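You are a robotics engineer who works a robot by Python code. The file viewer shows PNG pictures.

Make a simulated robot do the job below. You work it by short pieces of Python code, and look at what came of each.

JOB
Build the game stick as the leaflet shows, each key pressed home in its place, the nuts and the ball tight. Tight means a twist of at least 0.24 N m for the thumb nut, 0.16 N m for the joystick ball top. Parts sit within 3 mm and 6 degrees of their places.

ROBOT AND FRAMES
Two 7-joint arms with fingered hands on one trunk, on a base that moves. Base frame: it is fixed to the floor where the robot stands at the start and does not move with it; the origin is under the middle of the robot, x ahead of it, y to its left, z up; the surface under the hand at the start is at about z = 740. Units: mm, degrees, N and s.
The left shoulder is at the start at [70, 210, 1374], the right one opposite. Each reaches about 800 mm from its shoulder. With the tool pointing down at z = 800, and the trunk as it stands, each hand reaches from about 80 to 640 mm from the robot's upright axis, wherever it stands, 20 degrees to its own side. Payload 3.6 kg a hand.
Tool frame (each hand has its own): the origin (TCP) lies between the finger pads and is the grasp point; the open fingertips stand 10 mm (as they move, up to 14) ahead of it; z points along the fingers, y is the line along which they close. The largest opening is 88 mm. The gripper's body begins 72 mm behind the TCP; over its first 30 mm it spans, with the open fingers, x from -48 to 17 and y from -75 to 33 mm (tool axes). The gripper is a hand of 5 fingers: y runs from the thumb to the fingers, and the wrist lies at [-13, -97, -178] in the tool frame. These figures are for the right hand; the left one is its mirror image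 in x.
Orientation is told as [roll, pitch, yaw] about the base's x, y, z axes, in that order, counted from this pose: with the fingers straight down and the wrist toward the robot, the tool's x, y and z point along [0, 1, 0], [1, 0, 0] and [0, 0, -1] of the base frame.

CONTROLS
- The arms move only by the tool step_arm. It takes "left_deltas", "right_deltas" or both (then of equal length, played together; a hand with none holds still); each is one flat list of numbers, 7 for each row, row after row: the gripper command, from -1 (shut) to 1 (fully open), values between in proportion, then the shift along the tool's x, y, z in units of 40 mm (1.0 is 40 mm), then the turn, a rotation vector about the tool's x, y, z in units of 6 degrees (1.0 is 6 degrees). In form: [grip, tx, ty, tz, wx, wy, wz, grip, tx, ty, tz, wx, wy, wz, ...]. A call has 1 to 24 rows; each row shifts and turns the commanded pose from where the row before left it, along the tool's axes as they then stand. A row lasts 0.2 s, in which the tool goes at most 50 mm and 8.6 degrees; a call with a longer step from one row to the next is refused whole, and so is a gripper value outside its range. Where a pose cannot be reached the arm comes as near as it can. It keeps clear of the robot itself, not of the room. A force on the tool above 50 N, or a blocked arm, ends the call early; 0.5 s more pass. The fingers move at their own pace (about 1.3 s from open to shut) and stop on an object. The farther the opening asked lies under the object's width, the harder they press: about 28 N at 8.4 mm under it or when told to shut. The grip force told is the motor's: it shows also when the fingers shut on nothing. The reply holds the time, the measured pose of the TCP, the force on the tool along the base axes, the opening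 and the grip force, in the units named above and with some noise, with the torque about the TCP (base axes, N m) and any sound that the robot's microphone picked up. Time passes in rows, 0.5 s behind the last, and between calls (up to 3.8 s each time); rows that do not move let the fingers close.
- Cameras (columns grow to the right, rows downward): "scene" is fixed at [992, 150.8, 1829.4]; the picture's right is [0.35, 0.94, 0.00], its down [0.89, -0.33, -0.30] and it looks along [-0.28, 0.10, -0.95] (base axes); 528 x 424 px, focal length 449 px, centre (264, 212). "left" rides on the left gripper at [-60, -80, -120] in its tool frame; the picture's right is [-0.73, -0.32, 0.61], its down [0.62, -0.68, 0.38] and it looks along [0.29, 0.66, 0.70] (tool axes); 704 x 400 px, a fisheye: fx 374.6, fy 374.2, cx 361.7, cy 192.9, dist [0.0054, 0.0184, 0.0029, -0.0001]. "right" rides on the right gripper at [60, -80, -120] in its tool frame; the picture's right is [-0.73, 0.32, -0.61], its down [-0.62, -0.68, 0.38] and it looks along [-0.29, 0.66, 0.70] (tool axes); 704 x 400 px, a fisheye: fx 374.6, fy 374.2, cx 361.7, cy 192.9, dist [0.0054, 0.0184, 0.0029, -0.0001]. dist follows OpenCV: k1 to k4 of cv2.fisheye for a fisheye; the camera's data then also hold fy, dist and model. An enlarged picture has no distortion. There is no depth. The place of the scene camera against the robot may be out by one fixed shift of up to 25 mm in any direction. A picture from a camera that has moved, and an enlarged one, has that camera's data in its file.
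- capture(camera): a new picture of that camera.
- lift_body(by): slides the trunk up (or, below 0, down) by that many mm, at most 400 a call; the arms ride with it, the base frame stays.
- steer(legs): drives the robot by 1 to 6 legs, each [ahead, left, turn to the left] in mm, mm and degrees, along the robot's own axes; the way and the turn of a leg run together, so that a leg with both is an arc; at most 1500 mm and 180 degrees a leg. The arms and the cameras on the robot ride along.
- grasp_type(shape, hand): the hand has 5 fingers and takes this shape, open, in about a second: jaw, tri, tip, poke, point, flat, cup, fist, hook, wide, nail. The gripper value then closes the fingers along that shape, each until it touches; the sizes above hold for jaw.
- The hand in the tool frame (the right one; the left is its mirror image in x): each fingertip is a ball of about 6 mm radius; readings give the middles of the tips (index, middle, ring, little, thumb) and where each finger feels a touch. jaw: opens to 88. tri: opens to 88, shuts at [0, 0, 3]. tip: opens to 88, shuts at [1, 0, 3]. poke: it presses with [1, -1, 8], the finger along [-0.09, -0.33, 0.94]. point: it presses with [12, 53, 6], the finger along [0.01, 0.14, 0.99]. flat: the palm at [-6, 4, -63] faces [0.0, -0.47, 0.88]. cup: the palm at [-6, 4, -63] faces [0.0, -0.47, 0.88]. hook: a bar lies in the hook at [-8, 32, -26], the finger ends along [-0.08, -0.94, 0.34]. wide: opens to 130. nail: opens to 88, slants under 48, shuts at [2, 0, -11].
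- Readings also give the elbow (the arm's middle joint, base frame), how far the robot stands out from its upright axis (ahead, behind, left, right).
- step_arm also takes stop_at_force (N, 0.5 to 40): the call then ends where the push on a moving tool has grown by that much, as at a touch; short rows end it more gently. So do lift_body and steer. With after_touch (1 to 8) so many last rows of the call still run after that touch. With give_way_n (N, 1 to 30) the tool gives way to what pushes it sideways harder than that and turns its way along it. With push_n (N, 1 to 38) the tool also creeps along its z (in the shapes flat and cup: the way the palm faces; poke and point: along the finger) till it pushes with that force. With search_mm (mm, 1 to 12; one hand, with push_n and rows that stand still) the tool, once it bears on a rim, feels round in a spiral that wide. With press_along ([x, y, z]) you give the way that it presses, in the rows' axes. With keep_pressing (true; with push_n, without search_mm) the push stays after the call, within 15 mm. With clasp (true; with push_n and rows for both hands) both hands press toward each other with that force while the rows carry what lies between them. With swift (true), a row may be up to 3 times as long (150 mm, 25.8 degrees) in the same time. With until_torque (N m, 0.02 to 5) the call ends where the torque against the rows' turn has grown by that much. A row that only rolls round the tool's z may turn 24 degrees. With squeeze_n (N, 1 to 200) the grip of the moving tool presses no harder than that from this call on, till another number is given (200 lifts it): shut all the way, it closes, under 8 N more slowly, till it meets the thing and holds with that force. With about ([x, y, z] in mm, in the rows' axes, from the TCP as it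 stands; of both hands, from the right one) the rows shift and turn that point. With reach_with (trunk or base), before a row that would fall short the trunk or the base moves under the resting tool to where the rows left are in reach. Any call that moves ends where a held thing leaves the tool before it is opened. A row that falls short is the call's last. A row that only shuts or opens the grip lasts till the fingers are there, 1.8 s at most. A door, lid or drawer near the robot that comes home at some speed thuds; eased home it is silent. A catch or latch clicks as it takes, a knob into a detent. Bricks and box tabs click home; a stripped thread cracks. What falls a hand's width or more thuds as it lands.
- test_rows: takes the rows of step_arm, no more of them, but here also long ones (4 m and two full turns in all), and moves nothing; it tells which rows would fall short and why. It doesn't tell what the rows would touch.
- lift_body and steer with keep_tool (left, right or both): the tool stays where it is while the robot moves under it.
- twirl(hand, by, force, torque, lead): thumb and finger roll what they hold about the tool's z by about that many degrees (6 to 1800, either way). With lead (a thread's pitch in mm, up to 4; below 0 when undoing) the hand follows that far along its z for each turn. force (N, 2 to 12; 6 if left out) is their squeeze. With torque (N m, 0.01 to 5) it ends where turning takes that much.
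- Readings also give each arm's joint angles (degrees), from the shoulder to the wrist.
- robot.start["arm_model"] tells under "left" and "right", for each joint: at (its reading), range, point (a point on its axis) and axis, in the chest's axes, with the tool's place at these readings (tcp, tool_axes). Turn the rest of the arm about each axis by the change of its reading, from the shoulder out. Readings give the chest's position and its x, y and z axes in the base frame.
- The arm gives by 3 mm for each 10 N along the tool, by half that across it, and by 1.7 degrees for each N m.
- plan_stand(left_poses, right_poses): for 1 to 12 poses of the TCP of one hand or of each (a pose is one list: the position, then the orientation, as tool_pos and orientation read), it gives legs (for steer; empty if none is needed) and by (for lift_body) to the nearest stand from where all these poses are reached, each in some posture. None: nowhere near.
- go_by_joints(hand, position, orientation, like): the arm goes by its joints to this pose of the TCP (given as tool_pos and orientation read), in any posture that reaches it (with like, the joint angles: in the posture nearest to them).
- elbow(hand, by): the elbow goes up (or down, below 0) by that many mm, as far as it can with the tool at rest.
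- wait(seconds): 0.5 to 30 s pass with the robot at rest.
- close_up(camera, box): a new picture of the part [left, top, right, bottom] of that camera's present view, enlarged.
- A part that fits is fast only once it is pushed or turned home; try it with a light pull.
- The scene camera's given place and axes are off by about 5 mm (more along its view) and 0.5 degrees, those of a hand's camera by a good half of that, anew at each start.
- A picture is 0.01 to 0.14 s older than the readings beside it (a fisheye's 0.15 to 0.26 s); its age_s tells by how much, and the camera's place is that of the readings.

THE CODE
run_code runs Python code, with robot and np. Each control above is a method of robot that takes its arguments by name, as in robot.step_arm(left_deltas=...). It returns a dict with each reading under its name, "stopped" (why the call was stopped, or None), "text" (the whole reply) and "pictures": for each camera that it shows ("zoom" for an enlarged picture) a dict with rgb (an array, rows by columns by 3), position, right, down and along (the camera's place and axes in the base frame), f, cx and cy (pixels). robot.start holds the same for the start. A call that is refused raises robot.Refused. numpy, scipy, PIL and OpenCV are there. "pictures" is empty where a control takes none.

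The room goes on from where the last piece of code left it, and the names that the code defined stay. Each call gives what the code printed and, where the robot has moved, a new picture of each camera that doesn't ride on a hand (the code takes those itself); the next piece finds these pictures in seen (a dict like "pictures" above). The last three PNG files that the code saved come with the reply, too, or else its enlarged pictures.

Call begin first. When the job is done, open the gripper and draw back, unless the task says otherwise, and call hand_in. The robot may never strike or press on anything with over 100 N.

Request:
begin()

```text
The code runs in /workdir/runs/start0.
t: 0.0
left_tool_pos: [385.0, 142.0, 984.5]
left_orientation: [0.0, 0.0, 0.0]
left_contact_force: [-0.4, -0.3, -0.6]
left_moment: [0.02, -0.02, 0.01]
left_finger_gap: 87.6
left_gripper_force: 0.0
left_shape: jaw
left_fingertips: [[-5.2, 48.2, 2.3], [8.8, 50.5, 3.1], [23.0, 48.8, -0.2], [36.0, 47.3, -15.9], [-0.2, -50.0, 0.6]]
left_joint angles: [-10.0, 18.2, -22.9, 129.5, -5.2, -80.0, 29.5]
left_elbow: [44.7, 294.4, 1079.1]
right_tool_pos: [390.1, -129.7, 924.0]
right_orientation: [0.0, 0.1, 0.0]
right_contact_force: [0.1, -0.2, 0.2]
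right_moment: [0.02, 0.0, -0.01]
right_finger_gap: 87.7
right_gripper_force: 0.1
right_shape: jaw
right_fingertips: [[5.1, 48.9, 3.2], [-9.3, 49.9, 2.9], [-23.2, 50.0, -0.4], [-35.9, 47.9, -15.6], [-0.1, -49.8, 0.6]]
right_joint angles: [-12.8, 12.9, -22.6, 118.1, -10.0, -68.0, 28.0]
right_elbow: [31.9, -266.8, 1072.8]
trunk travel left (down, up): [-910.0, 30.0]
robot x, y, heading: [0.6, 1.7, -0.1]
stands out: [454.0, 267.0, 363.0, 332.0]
chest position: [0.7, 0.2, 1374.3]
chest axes: [[1.0, 0.0, -0.001], [0.0, 1.0, -0.0001], [0.001, 0.0001, 1.0]]
at 0 s; pictures: scene
```

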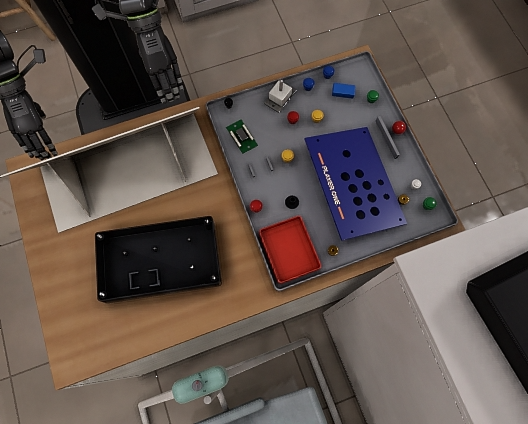

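```python
from PIL import Image
import json
def save(p,name):
    Image.fromarray(p['rgb']).save(name)
print(robot.start.keys())
print(robot.start['arm_model'])
r=robot.close_up(camera='scene',box=[200,40,470,300]);save(r['pictures']['zoom'],'a.png'); print(r['text']); print({k:v for k,v in r['pictures']['zoom'].items() if k!='rgb'}, r['pictures']['zoom']['rgb'].shape)
r=robot.capture(camera='left');save(r['pictures']['left'],'b.png')
r=robot.capture(camera='right');save(r['pictures']['right'],'c.png')
print({k:v for k,v in r['pictures']['right'].items() if k!='rgb'})
```

```text
dict_keys(['stopped', 'text', 't', 'left_tool_pos', 'left_orientation', 'left_contact_force', 'left_moment', 'left_finger_gap', 'left_gripper_force', 'left_shape', 'left_fingertips', 'left_joint angles', 'left_elbow', 'right_tool_pos', 'right_orientation', 'right_contact_force', 'right_moment', 'right_finger_gap', 'right_gripper_force', 'right_shape', 'right_fingertips', 'right_joint angles', 'right_elbow', 'trunk travel left (down, up)', 'robot x, y, heading', 'stands out', 'chest position', 'chest axes', 'pictures', 'arm_model'])
{'left': {'at': [-10.04, 18.25, -22.91, 129.46, -5.15, -80.01, 29.46], 'range': [[-66.0, 170.0], [-23.0, 147.0], [-147.0, 147.0], [2.0, 144.0], [-164.0, 164.0], [-81.0, 81.0], [-172.0, 172.0]], 'point': [[68.6, 142.2, 0.2], [68.6, 210.1, 0.2], [53.4, 239.0, -85.8], [43.9, 295.5, -294.8], [130.1, 250.5, -285.8], [286.3, 154.6, -210.8], [319.4, 154.6, -254.7]], 'axis': [[0.0, -1.0, -0.0001], [0.9849, 0.0, -0.1734], [0.1647, -0.3132, 0.9353], [-0.4334, -0.8748, -0.2166], [-0.7888, 0.4845, -0.3783], [-0.3925, -0.8706, -0.2966], [-0.6027, -0.0001, 0.798]], 'slides': [False, False, False, False, False, False, False], 'tcp': [383.3, 142.0, -388.6], 'tool_axes': [[0.0, 1.0,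 0.0002], [1.0, 0.0, 0.0011], [0.0011, 0.0002, -1.0]]}, 'right': {'at': [-12.79, 12.9, -22.59, 118.12, -9.95, -68.03, 28.0], 'range': [[-66.0, 170.0], [-23.0, 147.0], [-147.0, 147.0], [2.0, 144.0], [-164.0, 164.0], [-81.0, 81.0], [-172.0, 172.0]], 'point': [[68.6, -142.5, 0.2], [68.6, -210.4, 0.2], [48.8, -231.0, -87.3], [28.4, -268.0, -299.8], [116.8, -228.0, -310.0], [290.9, -141.8, -271.4], [324.0, -141.8, -315.3]], 'axis': [[0.0, -1.0, -0.0001], [-0.9754, 0.0, 0.2204], [-0.2148, -0.2232, -0.9508], [0.4201, -0.9, 0.1163], [0.8789, 0.4354, 0.1949], [0.3747, -0.8829, 0.2829], [0.6026, 0.0, -0.798]], 'slides': [False, False, False, False, False, False, False], 'tcp': [387.9, -129.2, -449.2], 'tool_axes': [[0.0, 1.0, 0.0001], [1.0, 0.0, 0.001], [0.001, 0.0001, -1.0]]}}
1.63 times; it has an f, cx and cy of its own
{'position': array([ 992. ,  150.8, 1829.4]), 'right': array([0.3463, 0.9381, 0.    ]), 'down': array([ 0.8947, -0.3303, -0.3006]), 'along': array([-0.282 ,  0.1041, -0.9538]), 'f': 731.7, 'cx': 148.2, 'cy': 280.5, 'age_s': 0.021} (424, 528, 3)
{'position': array([ 309.2,  -69.4, 1043.8]), 'right': array([ 0.3241, -0.7257,  0.6069]), 'down': array([-0.683 , -0.6234, -0.3807]), 'along': array([ 0.6546, -0.291 , -0.6977]), 'f': 374.6, 'cx': 361.7, 'cy': 192.9, 'fy': 374.2, 'dist': array([ 0.0054,  0.0184,  0.0029, -0.0001]), 'model': 'fisheye', 'age_s': 0.23}
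at 0 s; pictures: a.png, b.png, c.png
```

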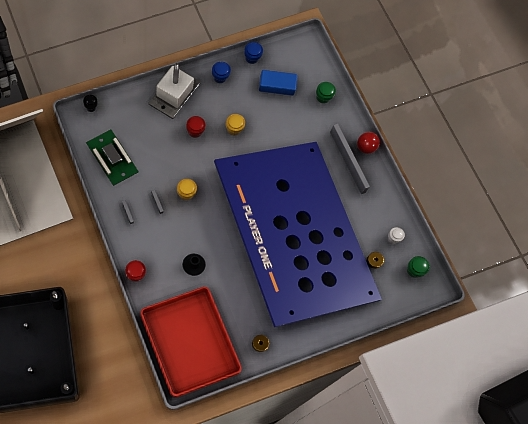

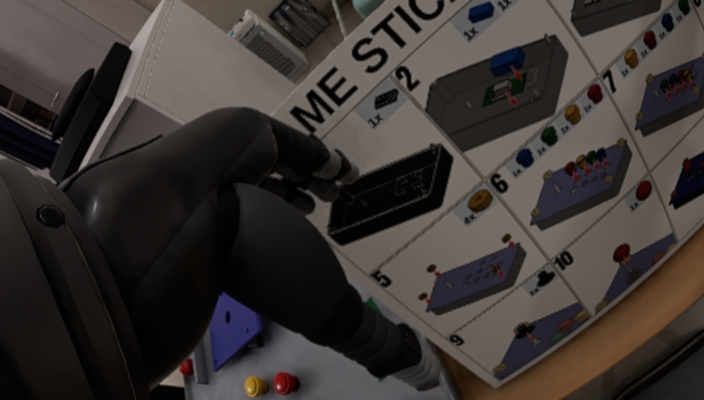

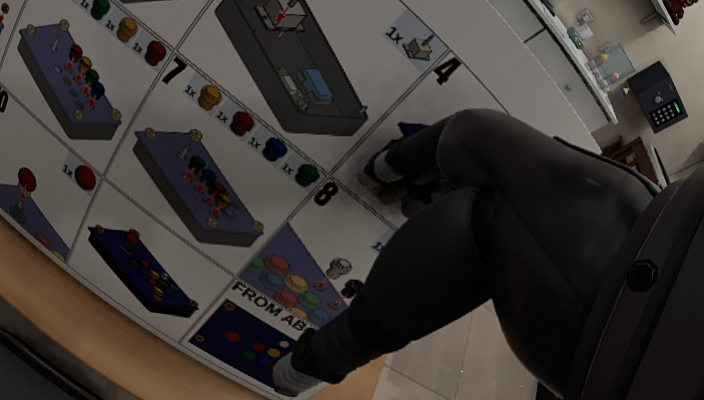

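```python
import cv2
from scipy.spatial.transform import Rotation as Rot
np.set_printoptions(precision=2,suppress=True,linewidth=160)
def ray(p,u,v):
    u=np.asarray(u,float);v=np.asarray(v,float)
    if p.get('model')=='fisheye':
        x=(u-p['cx'])/p['f'];y=(v-p['cy'])/p['fy']
        td=np.sqrt(x*x+y*y);k=p['dist'];t=td.copy()
        for i in range(8):
            t=td/(1+k[0]*t**2+k[1]*t**4+k[2]*t**6+k[3]*t**8)
        s=np.sin(t)/np.maximum(td,1e-9)
        d=(x*s)[...,None]*p['right']+(y*s)[...,None]*p['down']+np.cos(t)[...,None]*p['along']
    else:
        x=(u-p['cx'])/p['f'];y=(v-p['cy'])/p.get('fy',p['f'])
        d=x[...,None]*p['right']+y[...,None]*p['down']+p['along']
    return d/np.linalg.norm(d,axis=-1,keepdims=True)
def bp(p,u,v,z):
    d=ray(p,u,v);o=np.array(p['position'])
    return o+d*((z-o[2])/d[...,2])[...,None]
def proj(p,X):
    X=np.asarray(X,float)-p['position']
    x=X@p['right'];y=X@p['down'];z=X@p['along']
    if p.get('model')=='fisheye':
        r=np.sqrt(x*x+y*y);t=np.arctan2(r,z);k=p['dist']
        td=t*(1+k[0]*t**2+k[1]*t**4+k[2]*t**6+k[3]*t**8)
        s=td/np.maximum(r,1e-9)
        return np.stack([p['cx']+p['f']*x*s,p['cy']+p['fy']*y*s],-1)
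    return np.stack([p['cx']+p['f']*x/z,p['cy']+p.get('fy',p['f'])*y/z],-1)
def tri(obs):
    A=np.zeros((3,3));b=np.zeros(3)
    for p,u,v in obs:
        d=ray(p,u,v);M=np.eye(3)-np.outer(d,d);A+=M;b+=M@p['position']
    X=np.linalg.solve(A,b)
    res=[np.linalg.norm(np.cross(X-p['position'],ray(p,u,v))) for p,u,v in obs]
    return X,np.array(res)
def rect(p,o,ex,ey,w,h,s=1.0):
    # picture of plane: origin o top-left, ex right, ey down, w,h mm, s px/mm
    U,V=np.meshgrid(np.arange(int(w*s))/s,np.arange(int(h*s))/s)
    X=np.array(o,float)+U[...,None]*np.array(ex,float)+V[...,None]*np.array(ey,float)
    q=proj(p,X).astype(np.float32)
    return cv2.remap(p['rgb'],q[...,0],q[...,1],cv2.INTER_CUBIC)
def sv(a,name,gain=1.0,gamma=1.0):
    if isinstance(a,dict): a=a['rgb']
    a=np.clip((a.astype(float)/255*gain),0,1)**gamma*255
    Image.fromarray(a.astype(np.uint8)).save(name)
def cap(c): return robot.capture(camera=c)['pictures'][c]
def zoom(c,box): return robot.close_up(camera=c,box=[int(round(b)) for b in box])['pictures']['zoom']
S=cap('scene')
for n,(u,v,z) in dict(case_a=(96,233,780),case_b=(213,216,780),case_c=(220,284,780),case_d=(97,303,780),tray1=(207,101,750),tray2=(371,51,750),tray3=(461,224,750),tray4=(278,292,750),t1=(56,388,740),t2=(8,160,740),t3=(369,46,740),lfoot=(57,232,740),lf2=(218,174,740),lf3=(197,112,740),ltop=(194,109,1000),ltop2=(0,174,1000),panel=(356,184,750)).items():
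    print(n,bp(S,u,v,z))
z=zoom('scene',[0,90,240,330]);sv(z,'a.png',1.3)
```

```text
case_a [ 591.06 -133.92  780.  ]
case_b [648.17 144.8  780.  ]
case_c [811.46 107.97 780.  ]
case_d [ 754.73 -171.89  780.  ]
tray1 [320.23 232.59 750.  ]
tray2 [327.92 720.3  750.  ]
tray3 [873.01 719.92 750.  ]
tray4 [872.34 230.6  750.  ]
t1 [ 898.9  -317.12  740.  ]
t2 [ 300.56 -314.9   740.  ]
t3 [304.22 727.21 740.  ]
lfoot [ 539.34 -235.99  740.  ]
lf2 [530.5  192.93 740.  ]
lf3 [337.1  197.03 740.  ]
ltop [ 484.49  182.27 1000.  ]
ltop2 [ 490.32 -224.32 1000.  ]
panel [683.98 516.81 750.  ]
at 0 s; pictures: a.png
```

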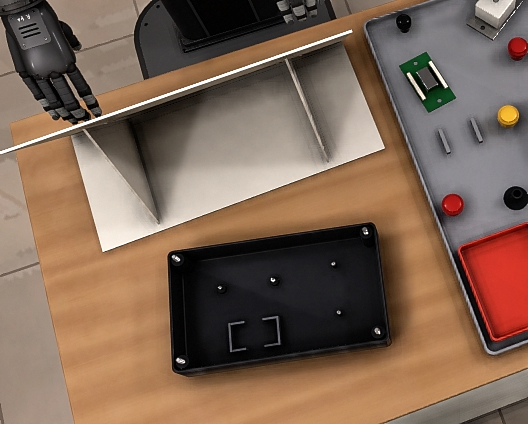

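```python
Lc=cap('left');Rc=cap('right')
# common points: crossing between panel 2/3/6/7
X,res=tri([(Lc,592,82),(Rc,176,50)]);print(X,res)
X,res=tri([(Lc,668,168),(Rc,100,198)]);print(X,res)
print(bp(Lc,497,386,742), bp(Rc,183,345,745))
z=zoom('left',[400,0,704,200]);sv(z,'a.png',1.8);print(z['rgb'].shape)
z=zoom('left',[400,150,704,390]);sv(z,'b.png',1.8)
z=zoom('right',[0,0,380,260]);sv(z,'c.png',2.0)
```

```text
[433.62  -6.68 904.98] [1.91 1.91]
[374.72 -20.09 847.47] [4.54 4.54]
[342.03 192.12 742.  ] [ 348.42 -115.05  745.  ]
(704, 704, 3)
at 0 s; pictures: a.png, b.png, c.png
```

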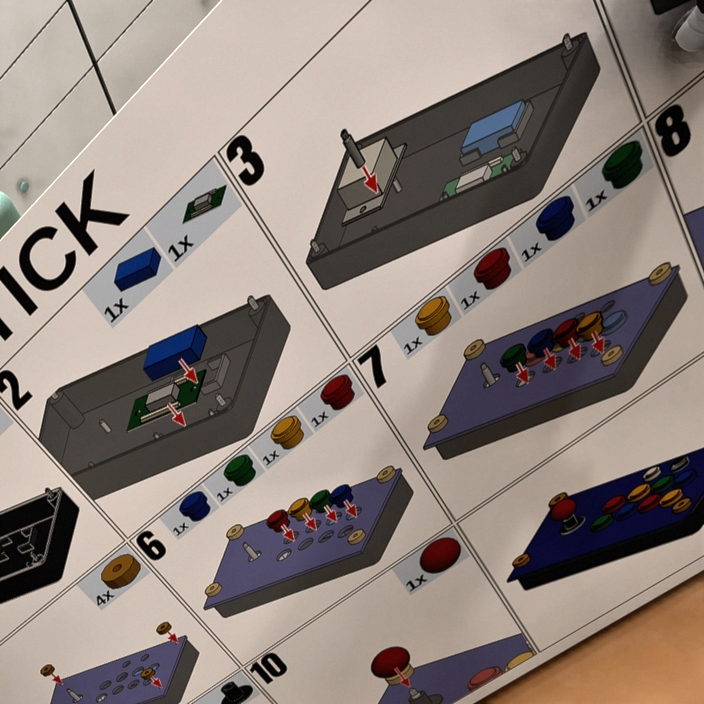

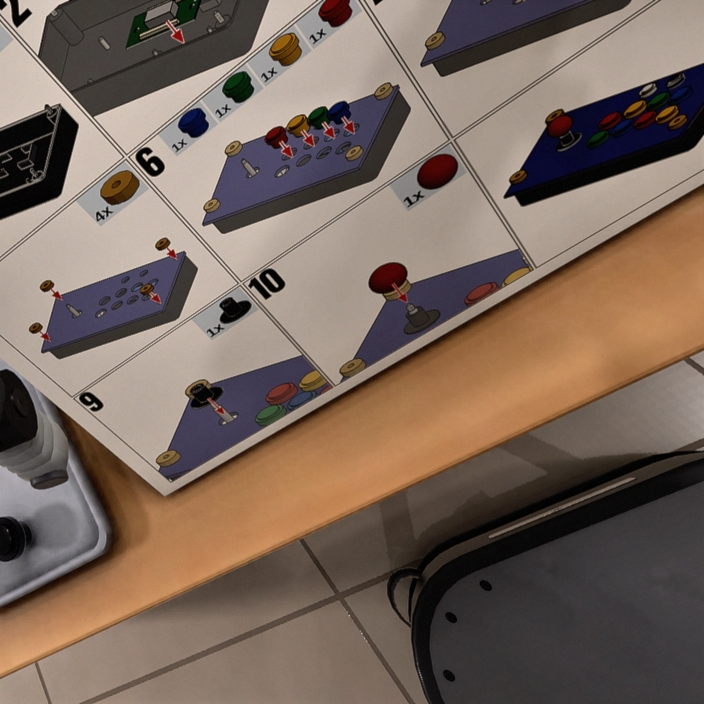

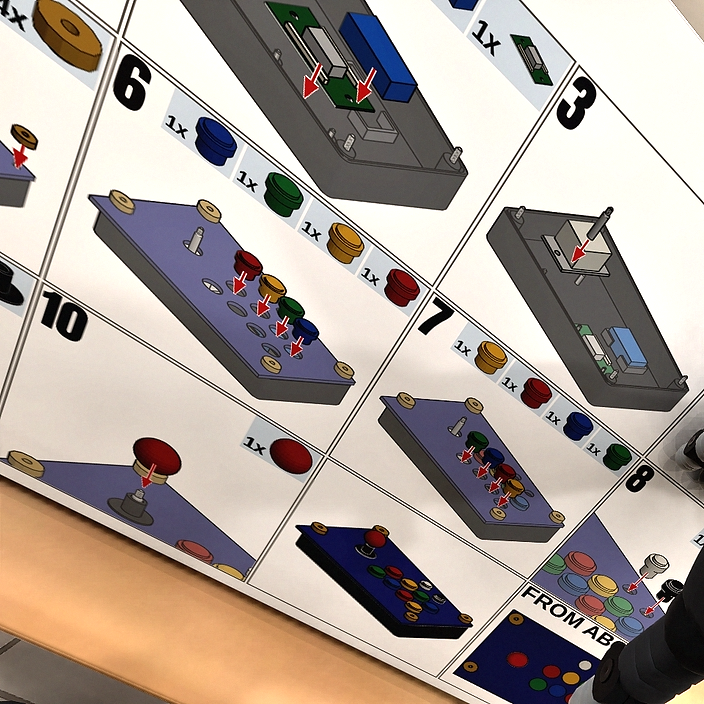

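```python
R0=np.array([[0,1,0],[1,0,0],[0,0,-1.]]).T
def o2R(o): return Rot.from_euler('xyz',o,degrees=True).as_matrix()@R0
def R2o(R): return Rot.from_matrix(R@R0.T).as_euler('xyz',degrees=True)
ST={'r':robot.start}
G={'left':1.0,'right':1.0}
def upd(r):
    ST['r']=r; return r
def pose(h):
    r=ST['r'];return np.array(r[h+'_tool_pos'],float),o2R(r[h+'_orientation'])
def brief(h=None,r=None):
    r=r or ST['r']
    for k in ([h] if h else ['left','right']):
        print(k,'pos',r[k+'_tool_pos'],'ori',r[k+'_orientation'],'F',r[k+'_contact_force'],'M',r[k+'_moment'],'gap',r[k+'_finger_gap'],'gf',r[k+'_gripper_force'],'| t',r['t'],'stop',r['stopped'])
def mkrows(p0,Ra,p1,Rb,g,step=30.,astep=7.,n=None):
    rv=Rot.from_matrix(Ra.T@Rb).as_rotvec()
    ang=np.degrees(np.linalg.norm(rv));d=np.array(p1,float)-p0
    if n is None: n=max(1,int(np.ceil(max(np.linalg.norm(d)/step,ang/astep))))
    rows=[];R=Ra.copy();dR=Rot.from_rotvec(rv/n).as_matrix()
    for i in range(n):
        t=R.T@(d/n)/40
        rows.append([g,*t,*(np.degrees(rv/n)/6)]);R=R@dR
    return rows
def flat(rows): return [float(x) for r in rows for x in r]
def step(h,rows,**kw):
    r=robot.step_arm(**{h+'_deltas':flat(rows)},**kw);G[h]=rows[-1][0];return upd(r)
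def move(h,p=None,R=None,g=None,step_=30.,astep=7.,d=None,quiet=False,**kw):
    p0,Ra=pose(h)
    if p is None:p=p0
    if d is not None:p=np.array(p,float)+np.array(d,float)
    if R is None:R=Ra
    R=np.array(R,float)
    if R.ndim==1:R=o2R(R)
    if g is None:g=G[h]
    rows=mkrows(p0,Ra,p,R,g,step_,astep)
    for i in range(0,len(rows),24):
        r=step(h,rows[i:i+24],**kw)
        if r['stopped']:break
    if not quiet or r['stopped']:brief(h)
    return r
def test(h,p,R):
    p0,Ra=pose(h);R=np.array(R,float)
    if R.ndim==1:R=o2R(R)
    rows=mkrows(p0,Ra,p,R,G[h],n=8)
    r=robot.test_rows(**{h+'_deltas':flat(rows)});print(r['text']);return r
r=move('right',[330,-260,950],[0,0,0]);print(r['text'])
Rc=cap('right');sv(Rc,'a.png',2)
```

```text
right pos [328.5, -262.1, 949.2] ori [0.0, 0.1, 0.0] F [-0.3, -0.5, -0.5] M [0.01, 0.04, -0.01] gap 87.7 gf 0.0 | t 2.4 stop None
t: 2.4
left_tool_pos: [385.6, 141.8, 984.9]
left_orientation: [0.0, 0.0, 0.0]
left_contact_force: [-0.5, -0.8, 0.4]
left_moment: [0.01, -0.04, 0.02]
left_finger_gap: 87.6
left_gripper_force: 0.1
left_shape: jaw
left_fingertips: [[-5.2, 48.2, 2.3], [8.8, 50.5, 3.1], [23.0, 48.8, -0.2], [36.0, 47.3, -15.9], [-0.2, -50.0, 0.6]]
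left_joint angles: [-10.0, 18.2, -22.9, 129.4, -5.1, -80.0, 29.5]
left_elbow: [44.3, 293.2, 1083.5]
right_tool_pos: [328.5, -262.1, 949.2]
right_orientation: [0.0, 0.1, 0.0]
right_contact_force: [-0.3, -0.5, -0.5]
right_moment: [0.01, 0.04, -0.01]
right_finger_gap: 87.7
right_gripper_force: 0.0
right_shape: jaw
right_fingertips: [[5.1, 48.9, 3.2], [-9.3, 49.9, 2.9], [-23.2, 50.0, -0.4], [-35.9, 47.9, -15.6], [-0.1, -49.8, 0.6]]
right_joint angles: [-32.4, 32.5, -2.4, 131.0, 10.2, -58.9, 26.3]
right_elbow: [-46.1, -370.5, 1139.1]
right joints allow a turn about the tool's z of: [50.0, -270.0]
trunk travel left (down, up): [-910.0, 30.0]
robot x, y, heading: [0.6, 1.7, -0.1]
stands out: [449.0, 267.0, 362.0, 447.0]
chest position: [0.2, -0.4, 1374.1]
chest axes: [[1.0, 0.0, -0.0007], [0.0, 1.0, 0.0004], [0.0007, -0.0004, 1.0]]
at 2 s; pictures: scene, a.png
```

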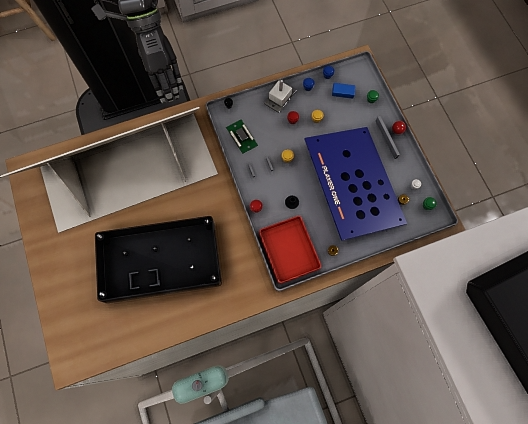

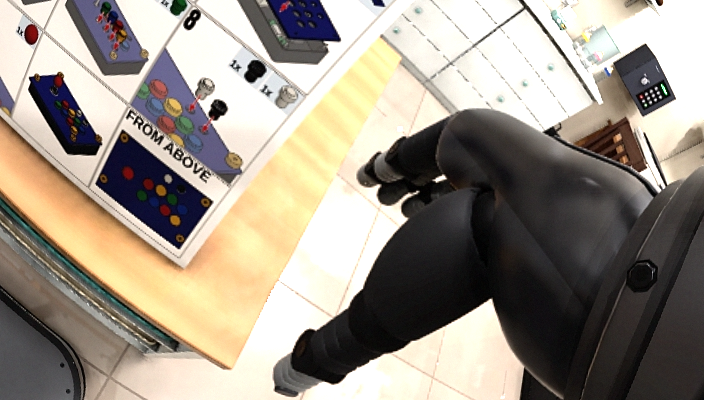

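```python
def view(c,o,ex,ey,w,h,s=None,pic=None):
    o=np.array(o,float);ex=np.array(ex,float);ey=np.array(ey,float)
    P=pic or cap(c)
    pts=np.array([o+ex*a*w+ey*b*h for a in (0,.5,1) for b in (0,.5,1)])
    q=proj(P,pts);H,W=P['rgb'].shape[:2]
    box=[max(0,q[:,0].min()-2),max(0,q[:,1].min()-2),min(W,q[:,0].max()+2),min(H,q[:,1].max()+2)]
    z=zoom(c,box)
    if s is None:s=800/max(w,h)
    return rect(z,o,ex,ey,w,h,s),z
def norm(a,pc=99.5,gamma=0.85):
    a=a.astype(float);m=np.percentile(a.max(-1),pc)
    return (np.clip(a/m,0,1)**gamma*255).astype(np.uint8)
print(bp(Rc,184,268,742))
up=np.array([np.sin(np.radians(30)),0,np.cos(np.radians(30))])
LB=np.array([341,192,742.])
def leaf(c,u0,u1,v0,v1,s=None):
    o=LB+np.array([0,-u0,0])+up*v1
    return view(c,o,[0,-1,0],-up,u1-u0,v1-v0,s)[0]
sv(norm(leaf('right',300,430,-10,90)),'a.png')
sv(norm(leaf('right',300,430,70,190)),'b.png')
sv(norm(leaf('right',200,330,-10,110)),'c.png')
```

```text
[ 347.7  -216.99  742.  ]
at 2 s; pictures: a.png, b.png, c.png
```

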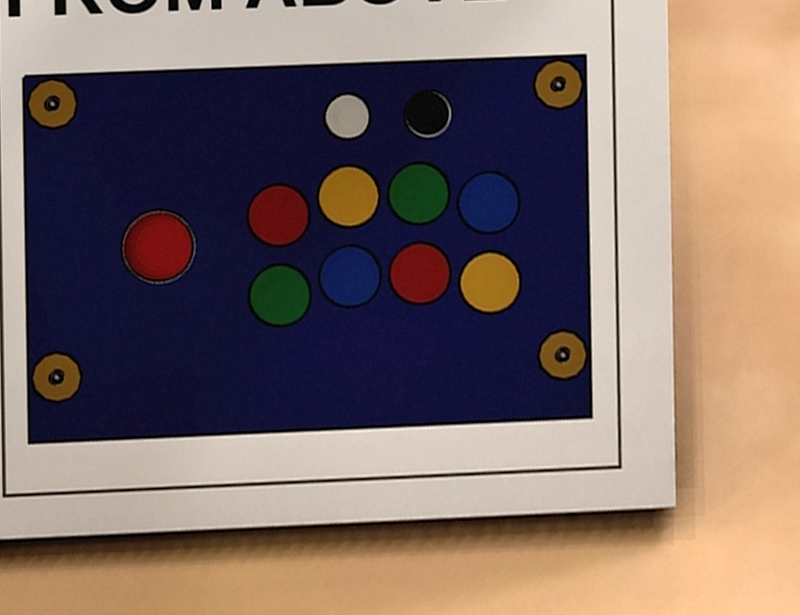

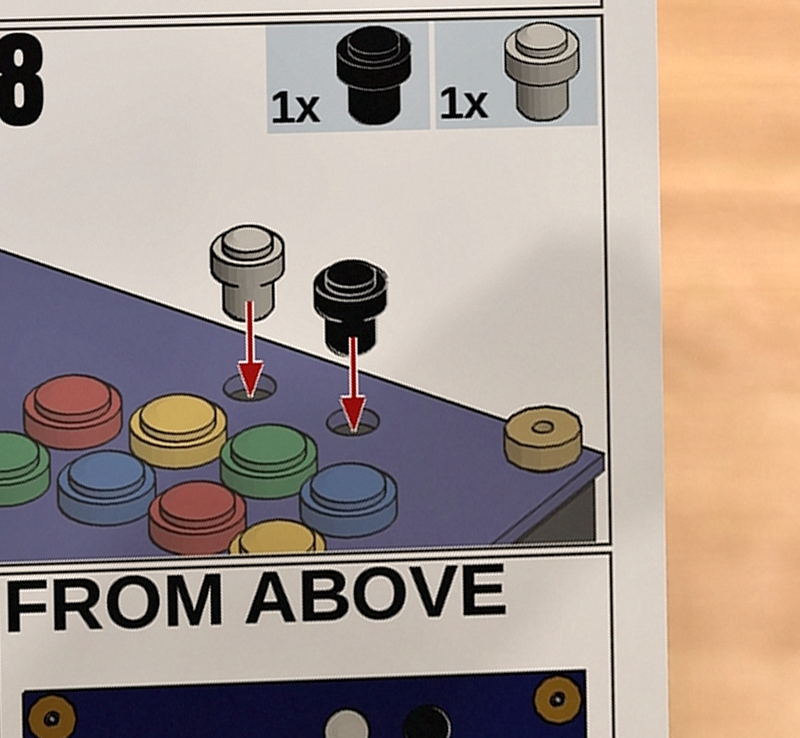

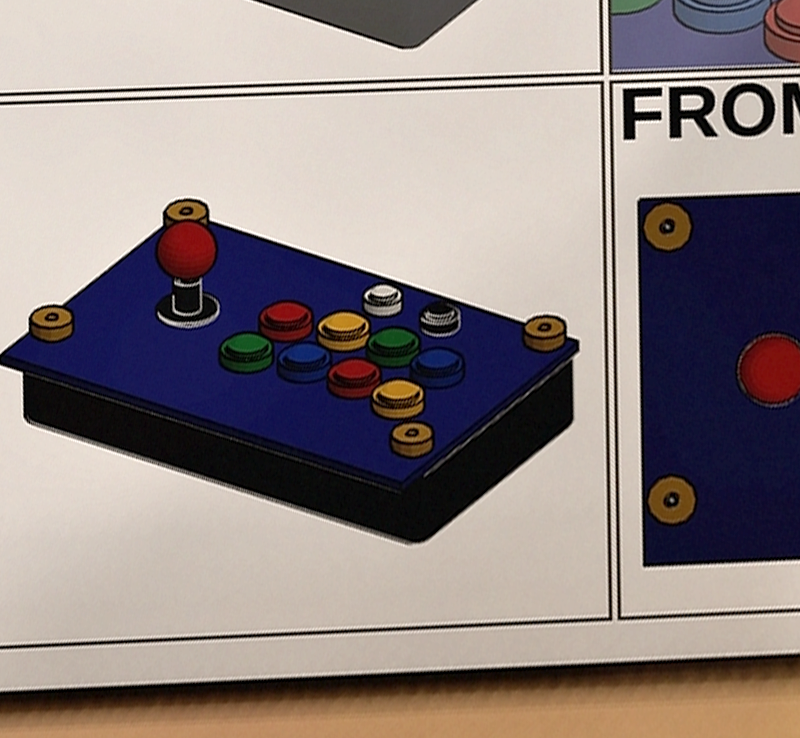

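```python
r=move('right',[375,-250,1020],[0,0,0])
sv(norm(leaf('right',300,430,160,310)),'a.png')
sv(norm(leaf('right',200,320,160,280)),'b.png')
sv(norm(leaf('left',95,220,160,280)),'c.png')
```

```text
right pos [374.2, -252.5, 1020.9] ori [0.0, 0.1, 0.0] F [-0.6, -0.1, 0.3] M [0.01, -0.02, -0.01] gap 87.9 gf 0.1 | t 3.7 stop None
at 4 s; pictures: scene, a.png, b.png, c.png
```

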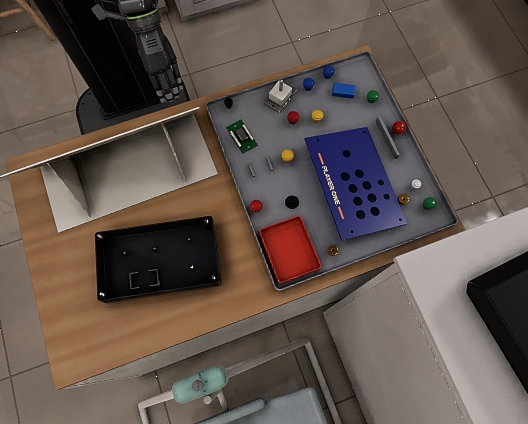

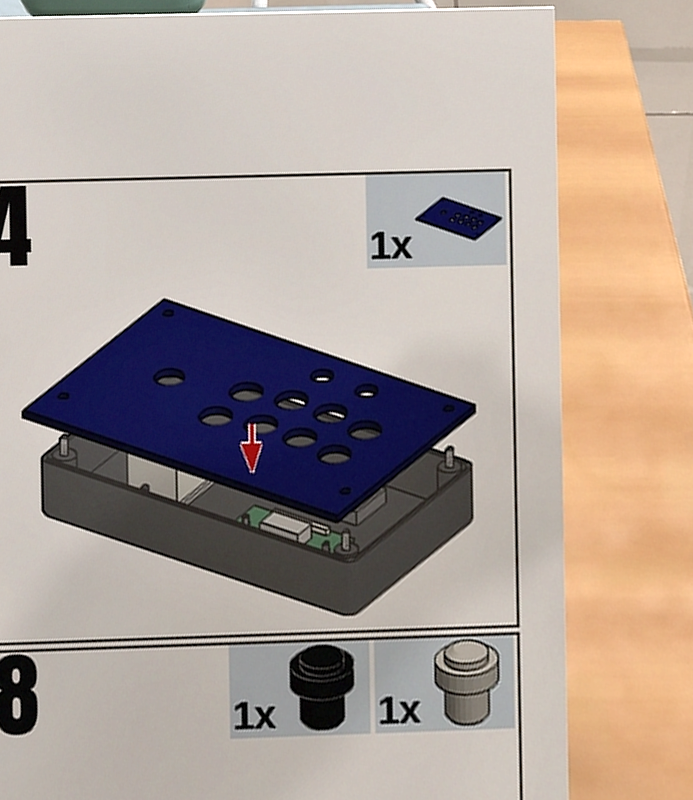

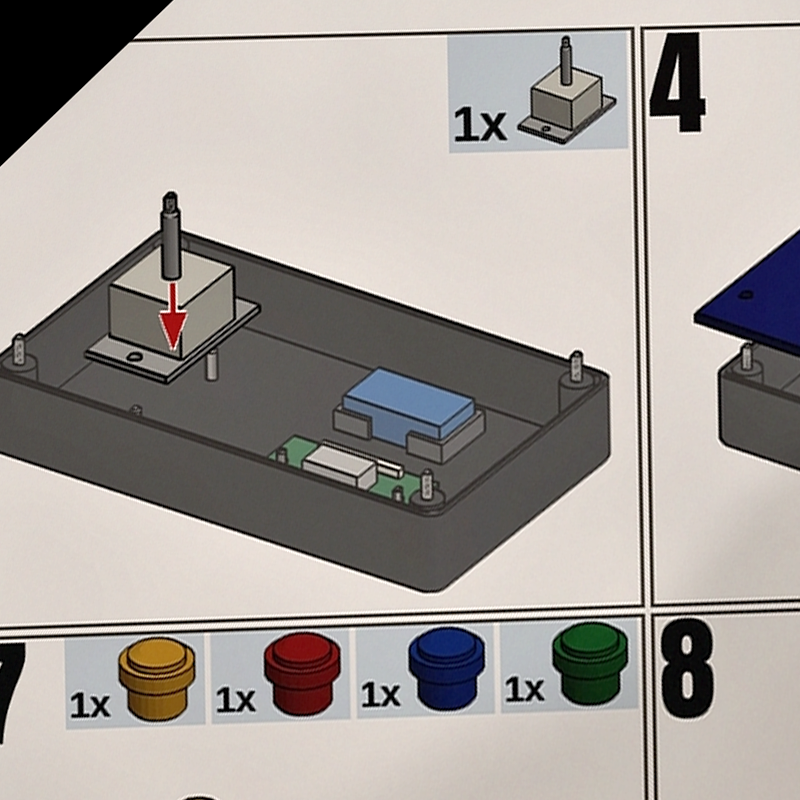

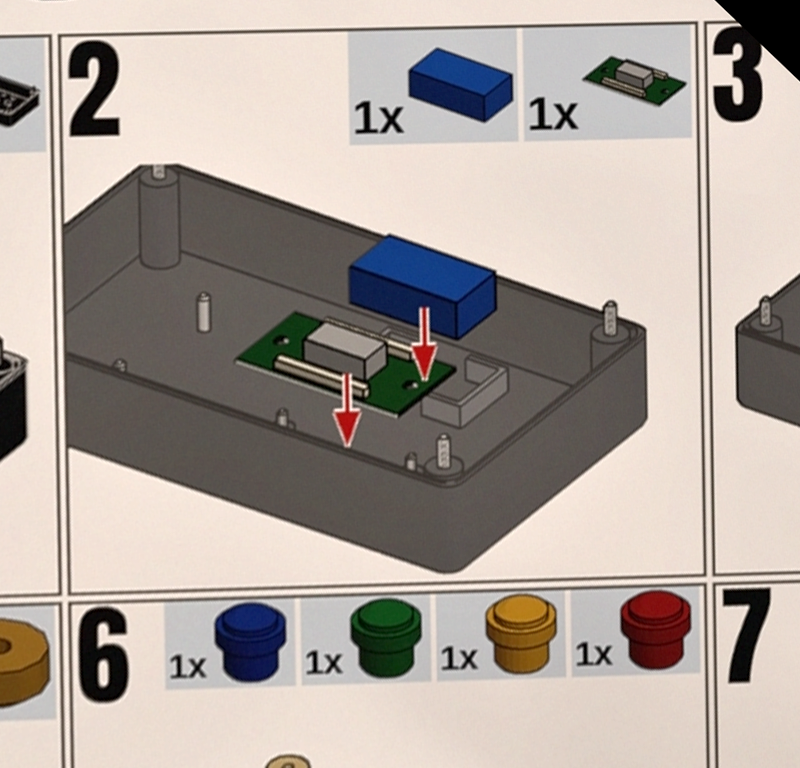

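```python
sv(norm(leaf('left',-5,220,160,310)),'a.png')
sv(norm(leaf('left',-5,220,-5,185,s=4.5)),'b.png')
sv(norm(leaf('left',100,320,80,185,s=4.5)),'c.png')
```

```text
at 4 s; pictures: a.png, b.png, c.png
```

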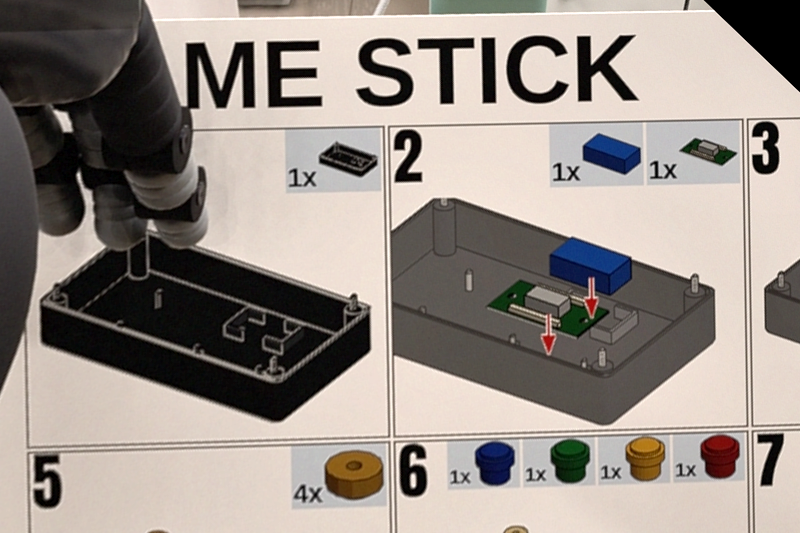

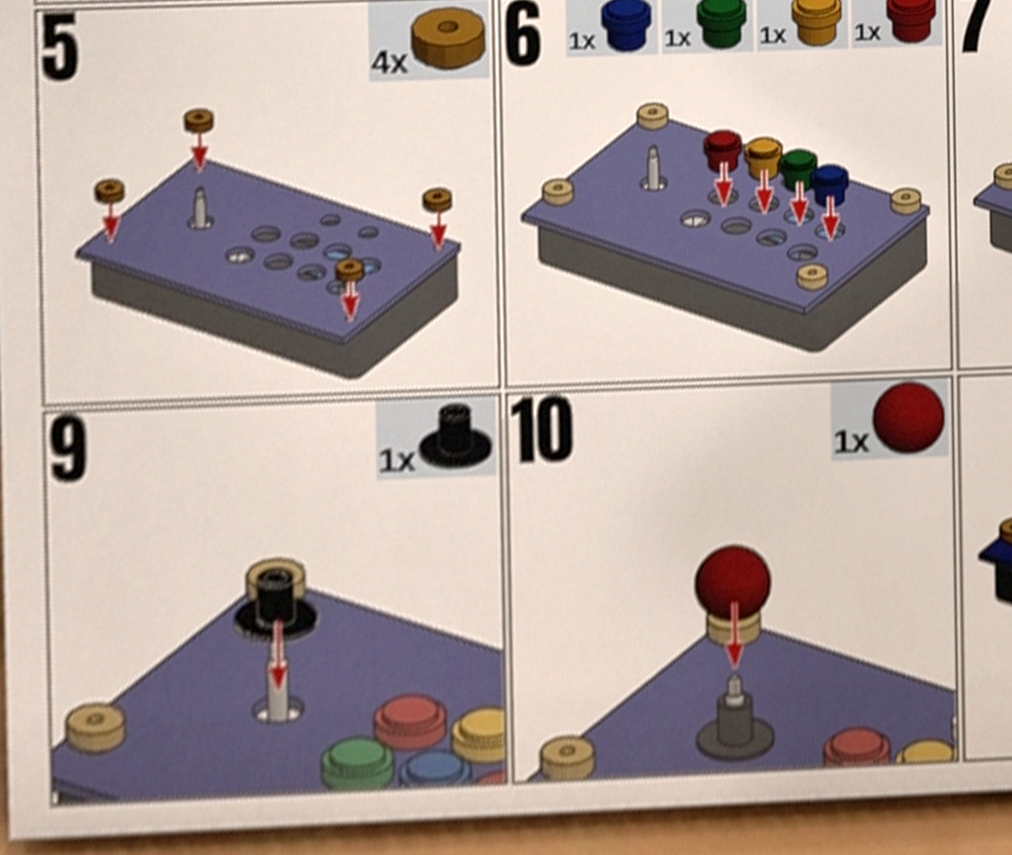

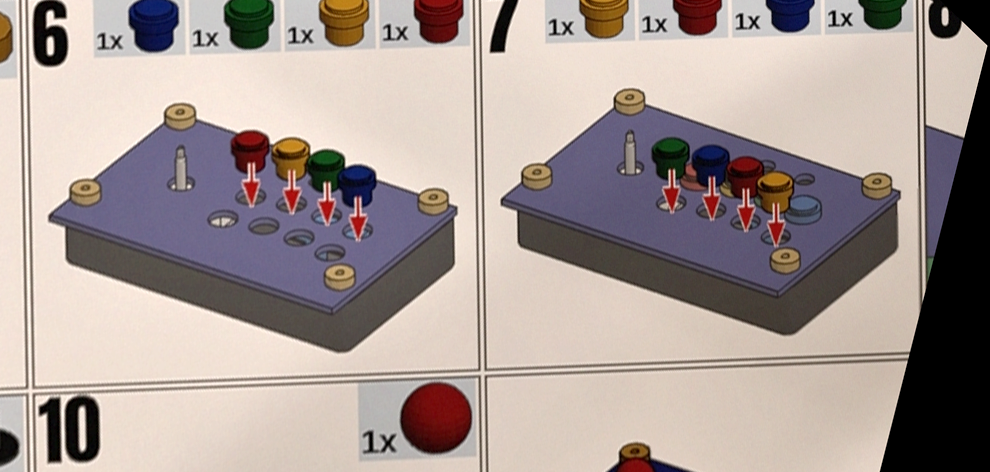

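```python
def top(c,x0,x1,y0,y1,z,s=None,pic=None):
    # top view: up=+x, right=-y
    return view(c,[x1,y1,z],[0,-1,0],[-1,0,0],y1-y0,x1-x0,s,pic)[0]
sv(zoom('scene',[205,45,385,190]),'a.png',1.3)
sv(zoom('scene',[290,110,460,260]),'b.png',1.3)
sv(zoom('scene',[215,160,365,295]),'c.png',1.3)
```

```text
at 4 s; pictures: a.png, b.png, c.png
```

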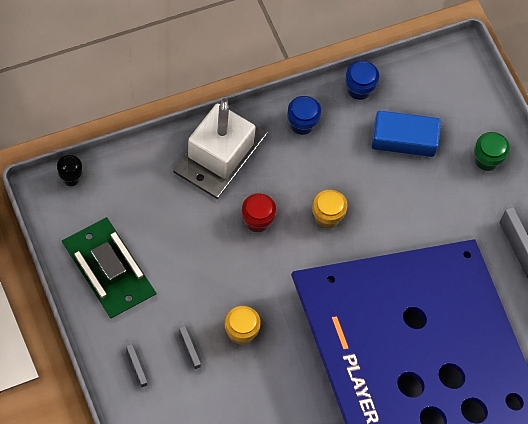

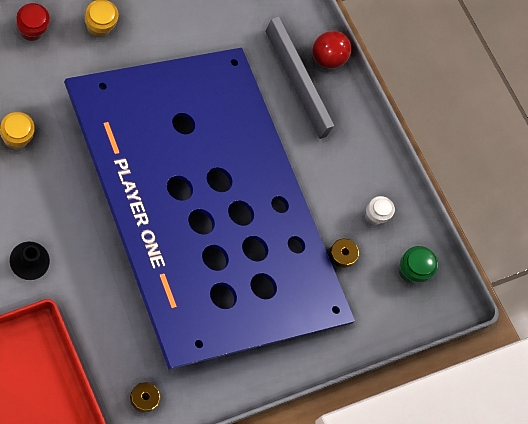

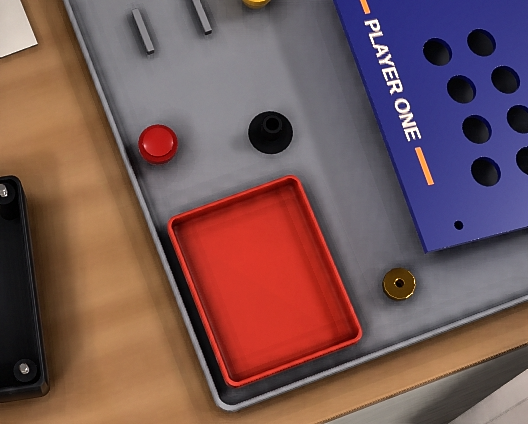

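```python
import time
t0=time.time()
r=move('left',[385,230,1060],[0,0,0])
r=move('left',[380,620,1020],[0,0,0])
print(time.time()-t0)
Lc=cap('left');sv(norm(Lc['rgb']),'a.png');L1=Lc
print(r['text'])
```

```text
left pos [382.6, 232.0, 1060.5] ori [0.0, 0.0, 0.0] F [-0.2, 0.1, 0.6] M [-0.01, -0.03, 0.01] gap 87.6 gf 0.1 | t 7.0 stop None
left pos [378.6, 618.0, 1020.9] ori [-0.1, 0.0, 0.0] F [-0.1, -0.4, 0.9] M [0.0, -0.02, -0.05] gap 87.6 gf 0.1 | t 10.5 stop None
14.306119680404663
t: 10.5
left_tool_pos: [378.6, 618.0, 1020.9]
left_orientation: [-0.1, 0.0, 0.0]
left_contact_force: [-0.1, -0.4, 0.9]
left_moment: [0.0, -0.02, -0.05]
left_finger_gap: 87.6
left_gripper_force: 0.1
left_shape: jaw
left_fingertips: [[-5.2, 48.2, 2.3], [8.8, 50.5, 3.1], [23.0, 48.8, -0.2], [36.0, 47.3, -15.9], [-0.2, -50.0, 0.6]]
left_joint angles: [39.7, 94.9, -80.5, 78.3, 143.3, -20.6, -54.2]
left_elbow: [73.6, 518.1, 1375.9]
right_tool_pos: [372.8, -248.7, 1021.3]
right_orientation: [0.0, 0.1, 0.0]
right_contact_force: [-0.4, -0.5, 1.0]
right_moment: [0.02, 0.0, 0.0]
right_finger_gap: 87.9
right_gripper_force: 0.1
right_shape: jaw
right_fingertips: [[5.1, 48.9, 3.2], [-9.3, 49.9, 2.9], [-23.2, 50.0, -0.4], [-35.9, 47.9, -15.6], [-0.1, -49.8, 0.6]]
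right_joint angles: [-18.0, 34.7, -3.7, 136.6, 16.4, -76.5, 27.6]
right_elbow: [20.4, -386.1, 1124.6]
left joints allow a turn about the tool's z of: [60.0, 0.0]
trunk travel left (down, up): [-910.0, 30.0]
robot x, y, heading: [0.6, 1.7, -0.1]
stands out: [443.0, 267.0, 684.0, 456.0]
chest position: [1.9, 1.1, 1374.6]
chest axes: [[1.0, 0.0, -0.001], [0.0, 1.0, -0.0011], [0.001, 0.0011, 1.0]]
at 10 s; pictures: scene, a.png
```

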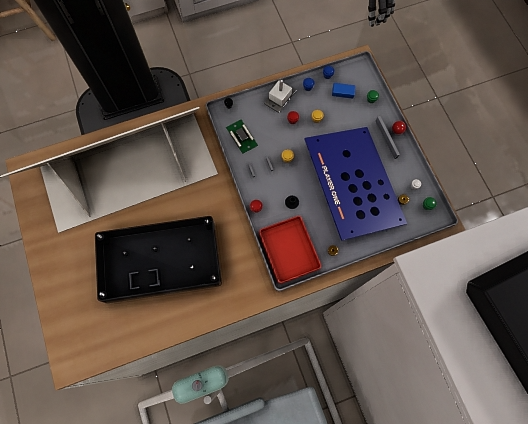

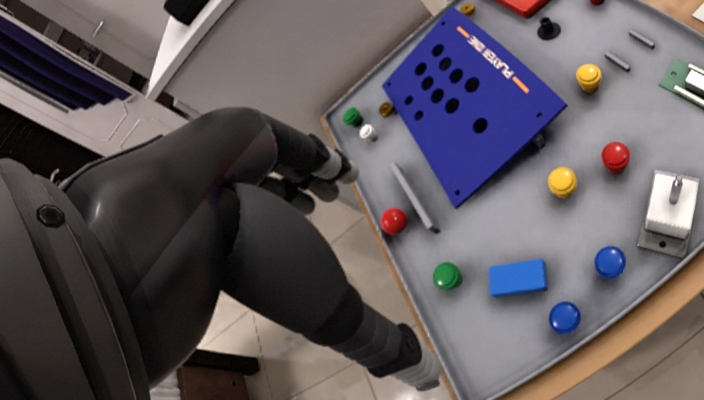

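```python
zl=zoom('left',[370,0,600,230]);sv(norm(zl['rgb']),'a.png')
zs=zoom('scene',[290,110,430,250]);sv(norm(zs['rgb']),'b.png')
z2=zoom('left',[490,90,590,190]);sv(norm(z2['rgb'],gamma=0.6),'c.png')
```

```text
at 10 s; pictures: a.png, b.png, c.png
```

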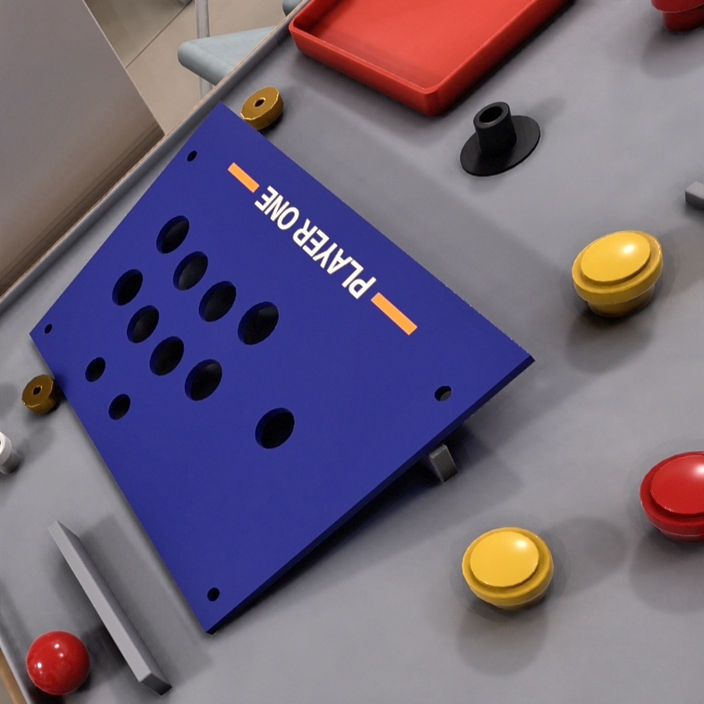

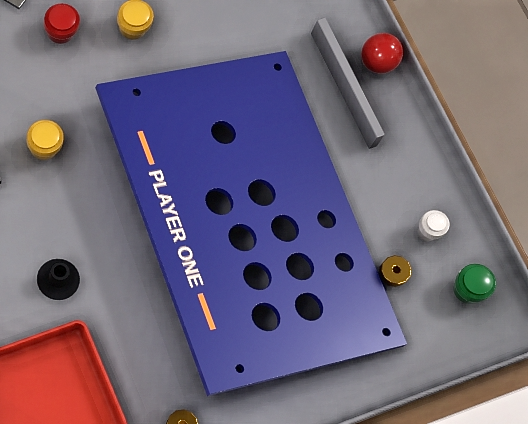

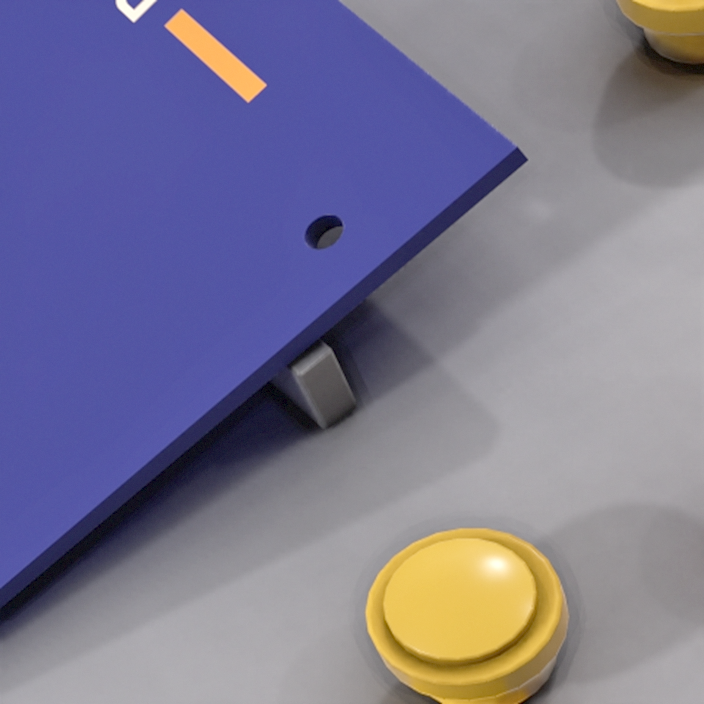

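```python
pairs=dict(c1=((530,354),(97,85)),c2=((208,629),(286,52)),c3=((30,334),(406,345)),c4=((222,102),(208,394)),
 h1=((443,393),(136,92)),h2=((213,594),(277,67)),h3=((48,329),(386,332)),h4=((192,156),(240,369)),js=((275,428),(223,132)),
 nutA=((37,390),(396,270)),ball=((58,663),(382,52)),y1=((504,559),(135,13)),y2=((616,257),(44,135)),dust=((492,113),(59,270)),rail0=((57,525),(376,141)),rail1=((148,678),(319,22)))
P3={}
for k,(a,b) in pairs.items():
    X,res=tri([(zl,*a),(zs,*b)]);P3[k]=X;print(k,X,res)
for a,b in [('c1','c2'),('c2','c3'),('c3','c4'),('c4','c1'),('h1','h2'),('h2','h3'),('h3','h4'),('h4','h1')]:print(a,b,np.linalg.norm(P3[a]-P3[b]))
for u,v in [(77,110),(82,135),(188,100),(180,72),(165,68)]:print(bp(S,u,v,150),bp(S,u,v,250))
for u,v in [(140,405),(305,340),(335,424),(397,258),(528,212),(323,312)]:print(bp(S,u,v,0),bp(S,u,v,800))
```

```text
c1 [534.26 433.83 786.87] [2.07 2.07]
c2 [545.96 611.74 751.87] [1.48 1.48]
c3 [826.61 594.65 752.28] [2.41 2.41]
c4 [814.74 415.55 787.86] [2.01 2.01]
h1 [549.43 464.36 781.37] [2.36 2.36]
h2 [558.12 598.08 754.97] [2.57 2.57]
h3 [811.44 582.48 756.06] [2.4 2.4]
h4 [803.66 448.67 782.49] [1.73 1.73]
js [604.5  523.16 769.35] [2.13 2.13]
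nutA [766.12 611.87 760.19] [2.36 2.36]
ball [579.41 686.56 763.04] [2.12 2.12]
y1 [474.67 495.59 772.17] [2.68 2.68]
y2 [556.02 378.43 771.71] [2.5 2.5]
dust [672.46 346.44 769.02] [2.15 2.15]
rail0 [655.59 645.36 765.35] [3.36 3.36]
rail1 [535.   646.44 766.21] [2.84 2.84]
c1 c2 181.69438366786346
c2 c3 281.171344583193
c3 c4 182.97968776779385
c4 c1 281.08020048985094
h1 h2 136.58427114044983
h2 h3 253.80326075702027
h3 h4 136.6081716552793
h4 h1 254.71451856988787
[-202.33 -250.86  150.  ] [-131.21 -226.95  250.  ]
[ -80.18 -258.2   150.  ] [ -16.34 -233.85  250.  ]
[-85.82 203.65 150.  ] [-21.64 200.5  250.  ]
[-230.41  212.39  150.  ] [-157.62  208.72  250.  ]
[-272.53  156.92  150.  ] [-197.24  156.55  250.  ]
[1004.06 -351.22    0.  ] [ 998.78 -131.68  800.  ]
[1000.58  319.03    0.  ] [996.83 245.46 800.  ]
[1318.41  311.87    0.  ] [1175.67  241.43  800.  ]
[829.19 797.94   0.  ] [900.39 514.94 800.  ]
[ 841.92 1409.11    0.  ] [907.55 858.85 800.  ]
[925.57 426.5    0.  ] [954.62 305.94 800.  ]
at 10 s; pictures: none, as the robot has not moved
```

```python
print(bp(z2,310,360,766),bp(z2,340,420,746))
def floormap(pics,x0=-1200,x1=1600,y0=-1600,y1=1600,z=0,s=0.3):
    outs=[]
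    for P in pics:
        U,V=np.meshgrid(np.arange(int((y1-y0)*s))/s,np.arange(int((x1-x0)*s))/s)
        X=np.stack([x1-V,y1-U,np.full_like(U,z)],-1)
        q=proj(P,X).astype(np.float32)
        a=cv2.remap(norm(P['rgb']),q[...,0],q[...,1],cv2.INTER_LINEAR)
        a[((X-P['position'])@P['along'])<0]=0
        a=np.ascontiguousarray(a)
        for x in range(int(np.ceil(x0/200))*200,x1,200):
            cv2.line(a,(0,int((x1-x)*s)),(8,int((x1-x)*s)),(255,255,0),1);cv2.putText(a,str(x),(8,int((x1-x)*s)+4),0,.35,(255,255,0),1)
            for y in range(int(np.ceil(y0/200))*200,y1,200):
                cv2.circle(a,(int((y1-y)*s),int((x1-x)*s)),1,(255,0,0),-1)
        for y in range(int(np.ceil(y0/200))*200,y1,200):
            cv2.putText(a,str(y),(int((y1-y)*s)-12,10),0,.35,(255,255,0),1)
        outs.append(a)
    return outs
r=move('right',[300,-500,1050],[0,0,-45])
Rc=cap('right');sv(norm(Rc['rgb']),'a.png')
sv(floormap([Rc])[0],'b.png')
```

```text
[538.87 482.9  766.  ] [535.62 483.9  746.  ]
right pos [299.0, -499.8, 1048.7] ori [0.3, -0.3, -45.0] F [0.4, 0.7, -0.2] M [0.04, -0.02, 0.02] gap 87.9 gf 0.1 | t 13.3 stop None
at 13 s; pictures: scene, a.png, b.png
```

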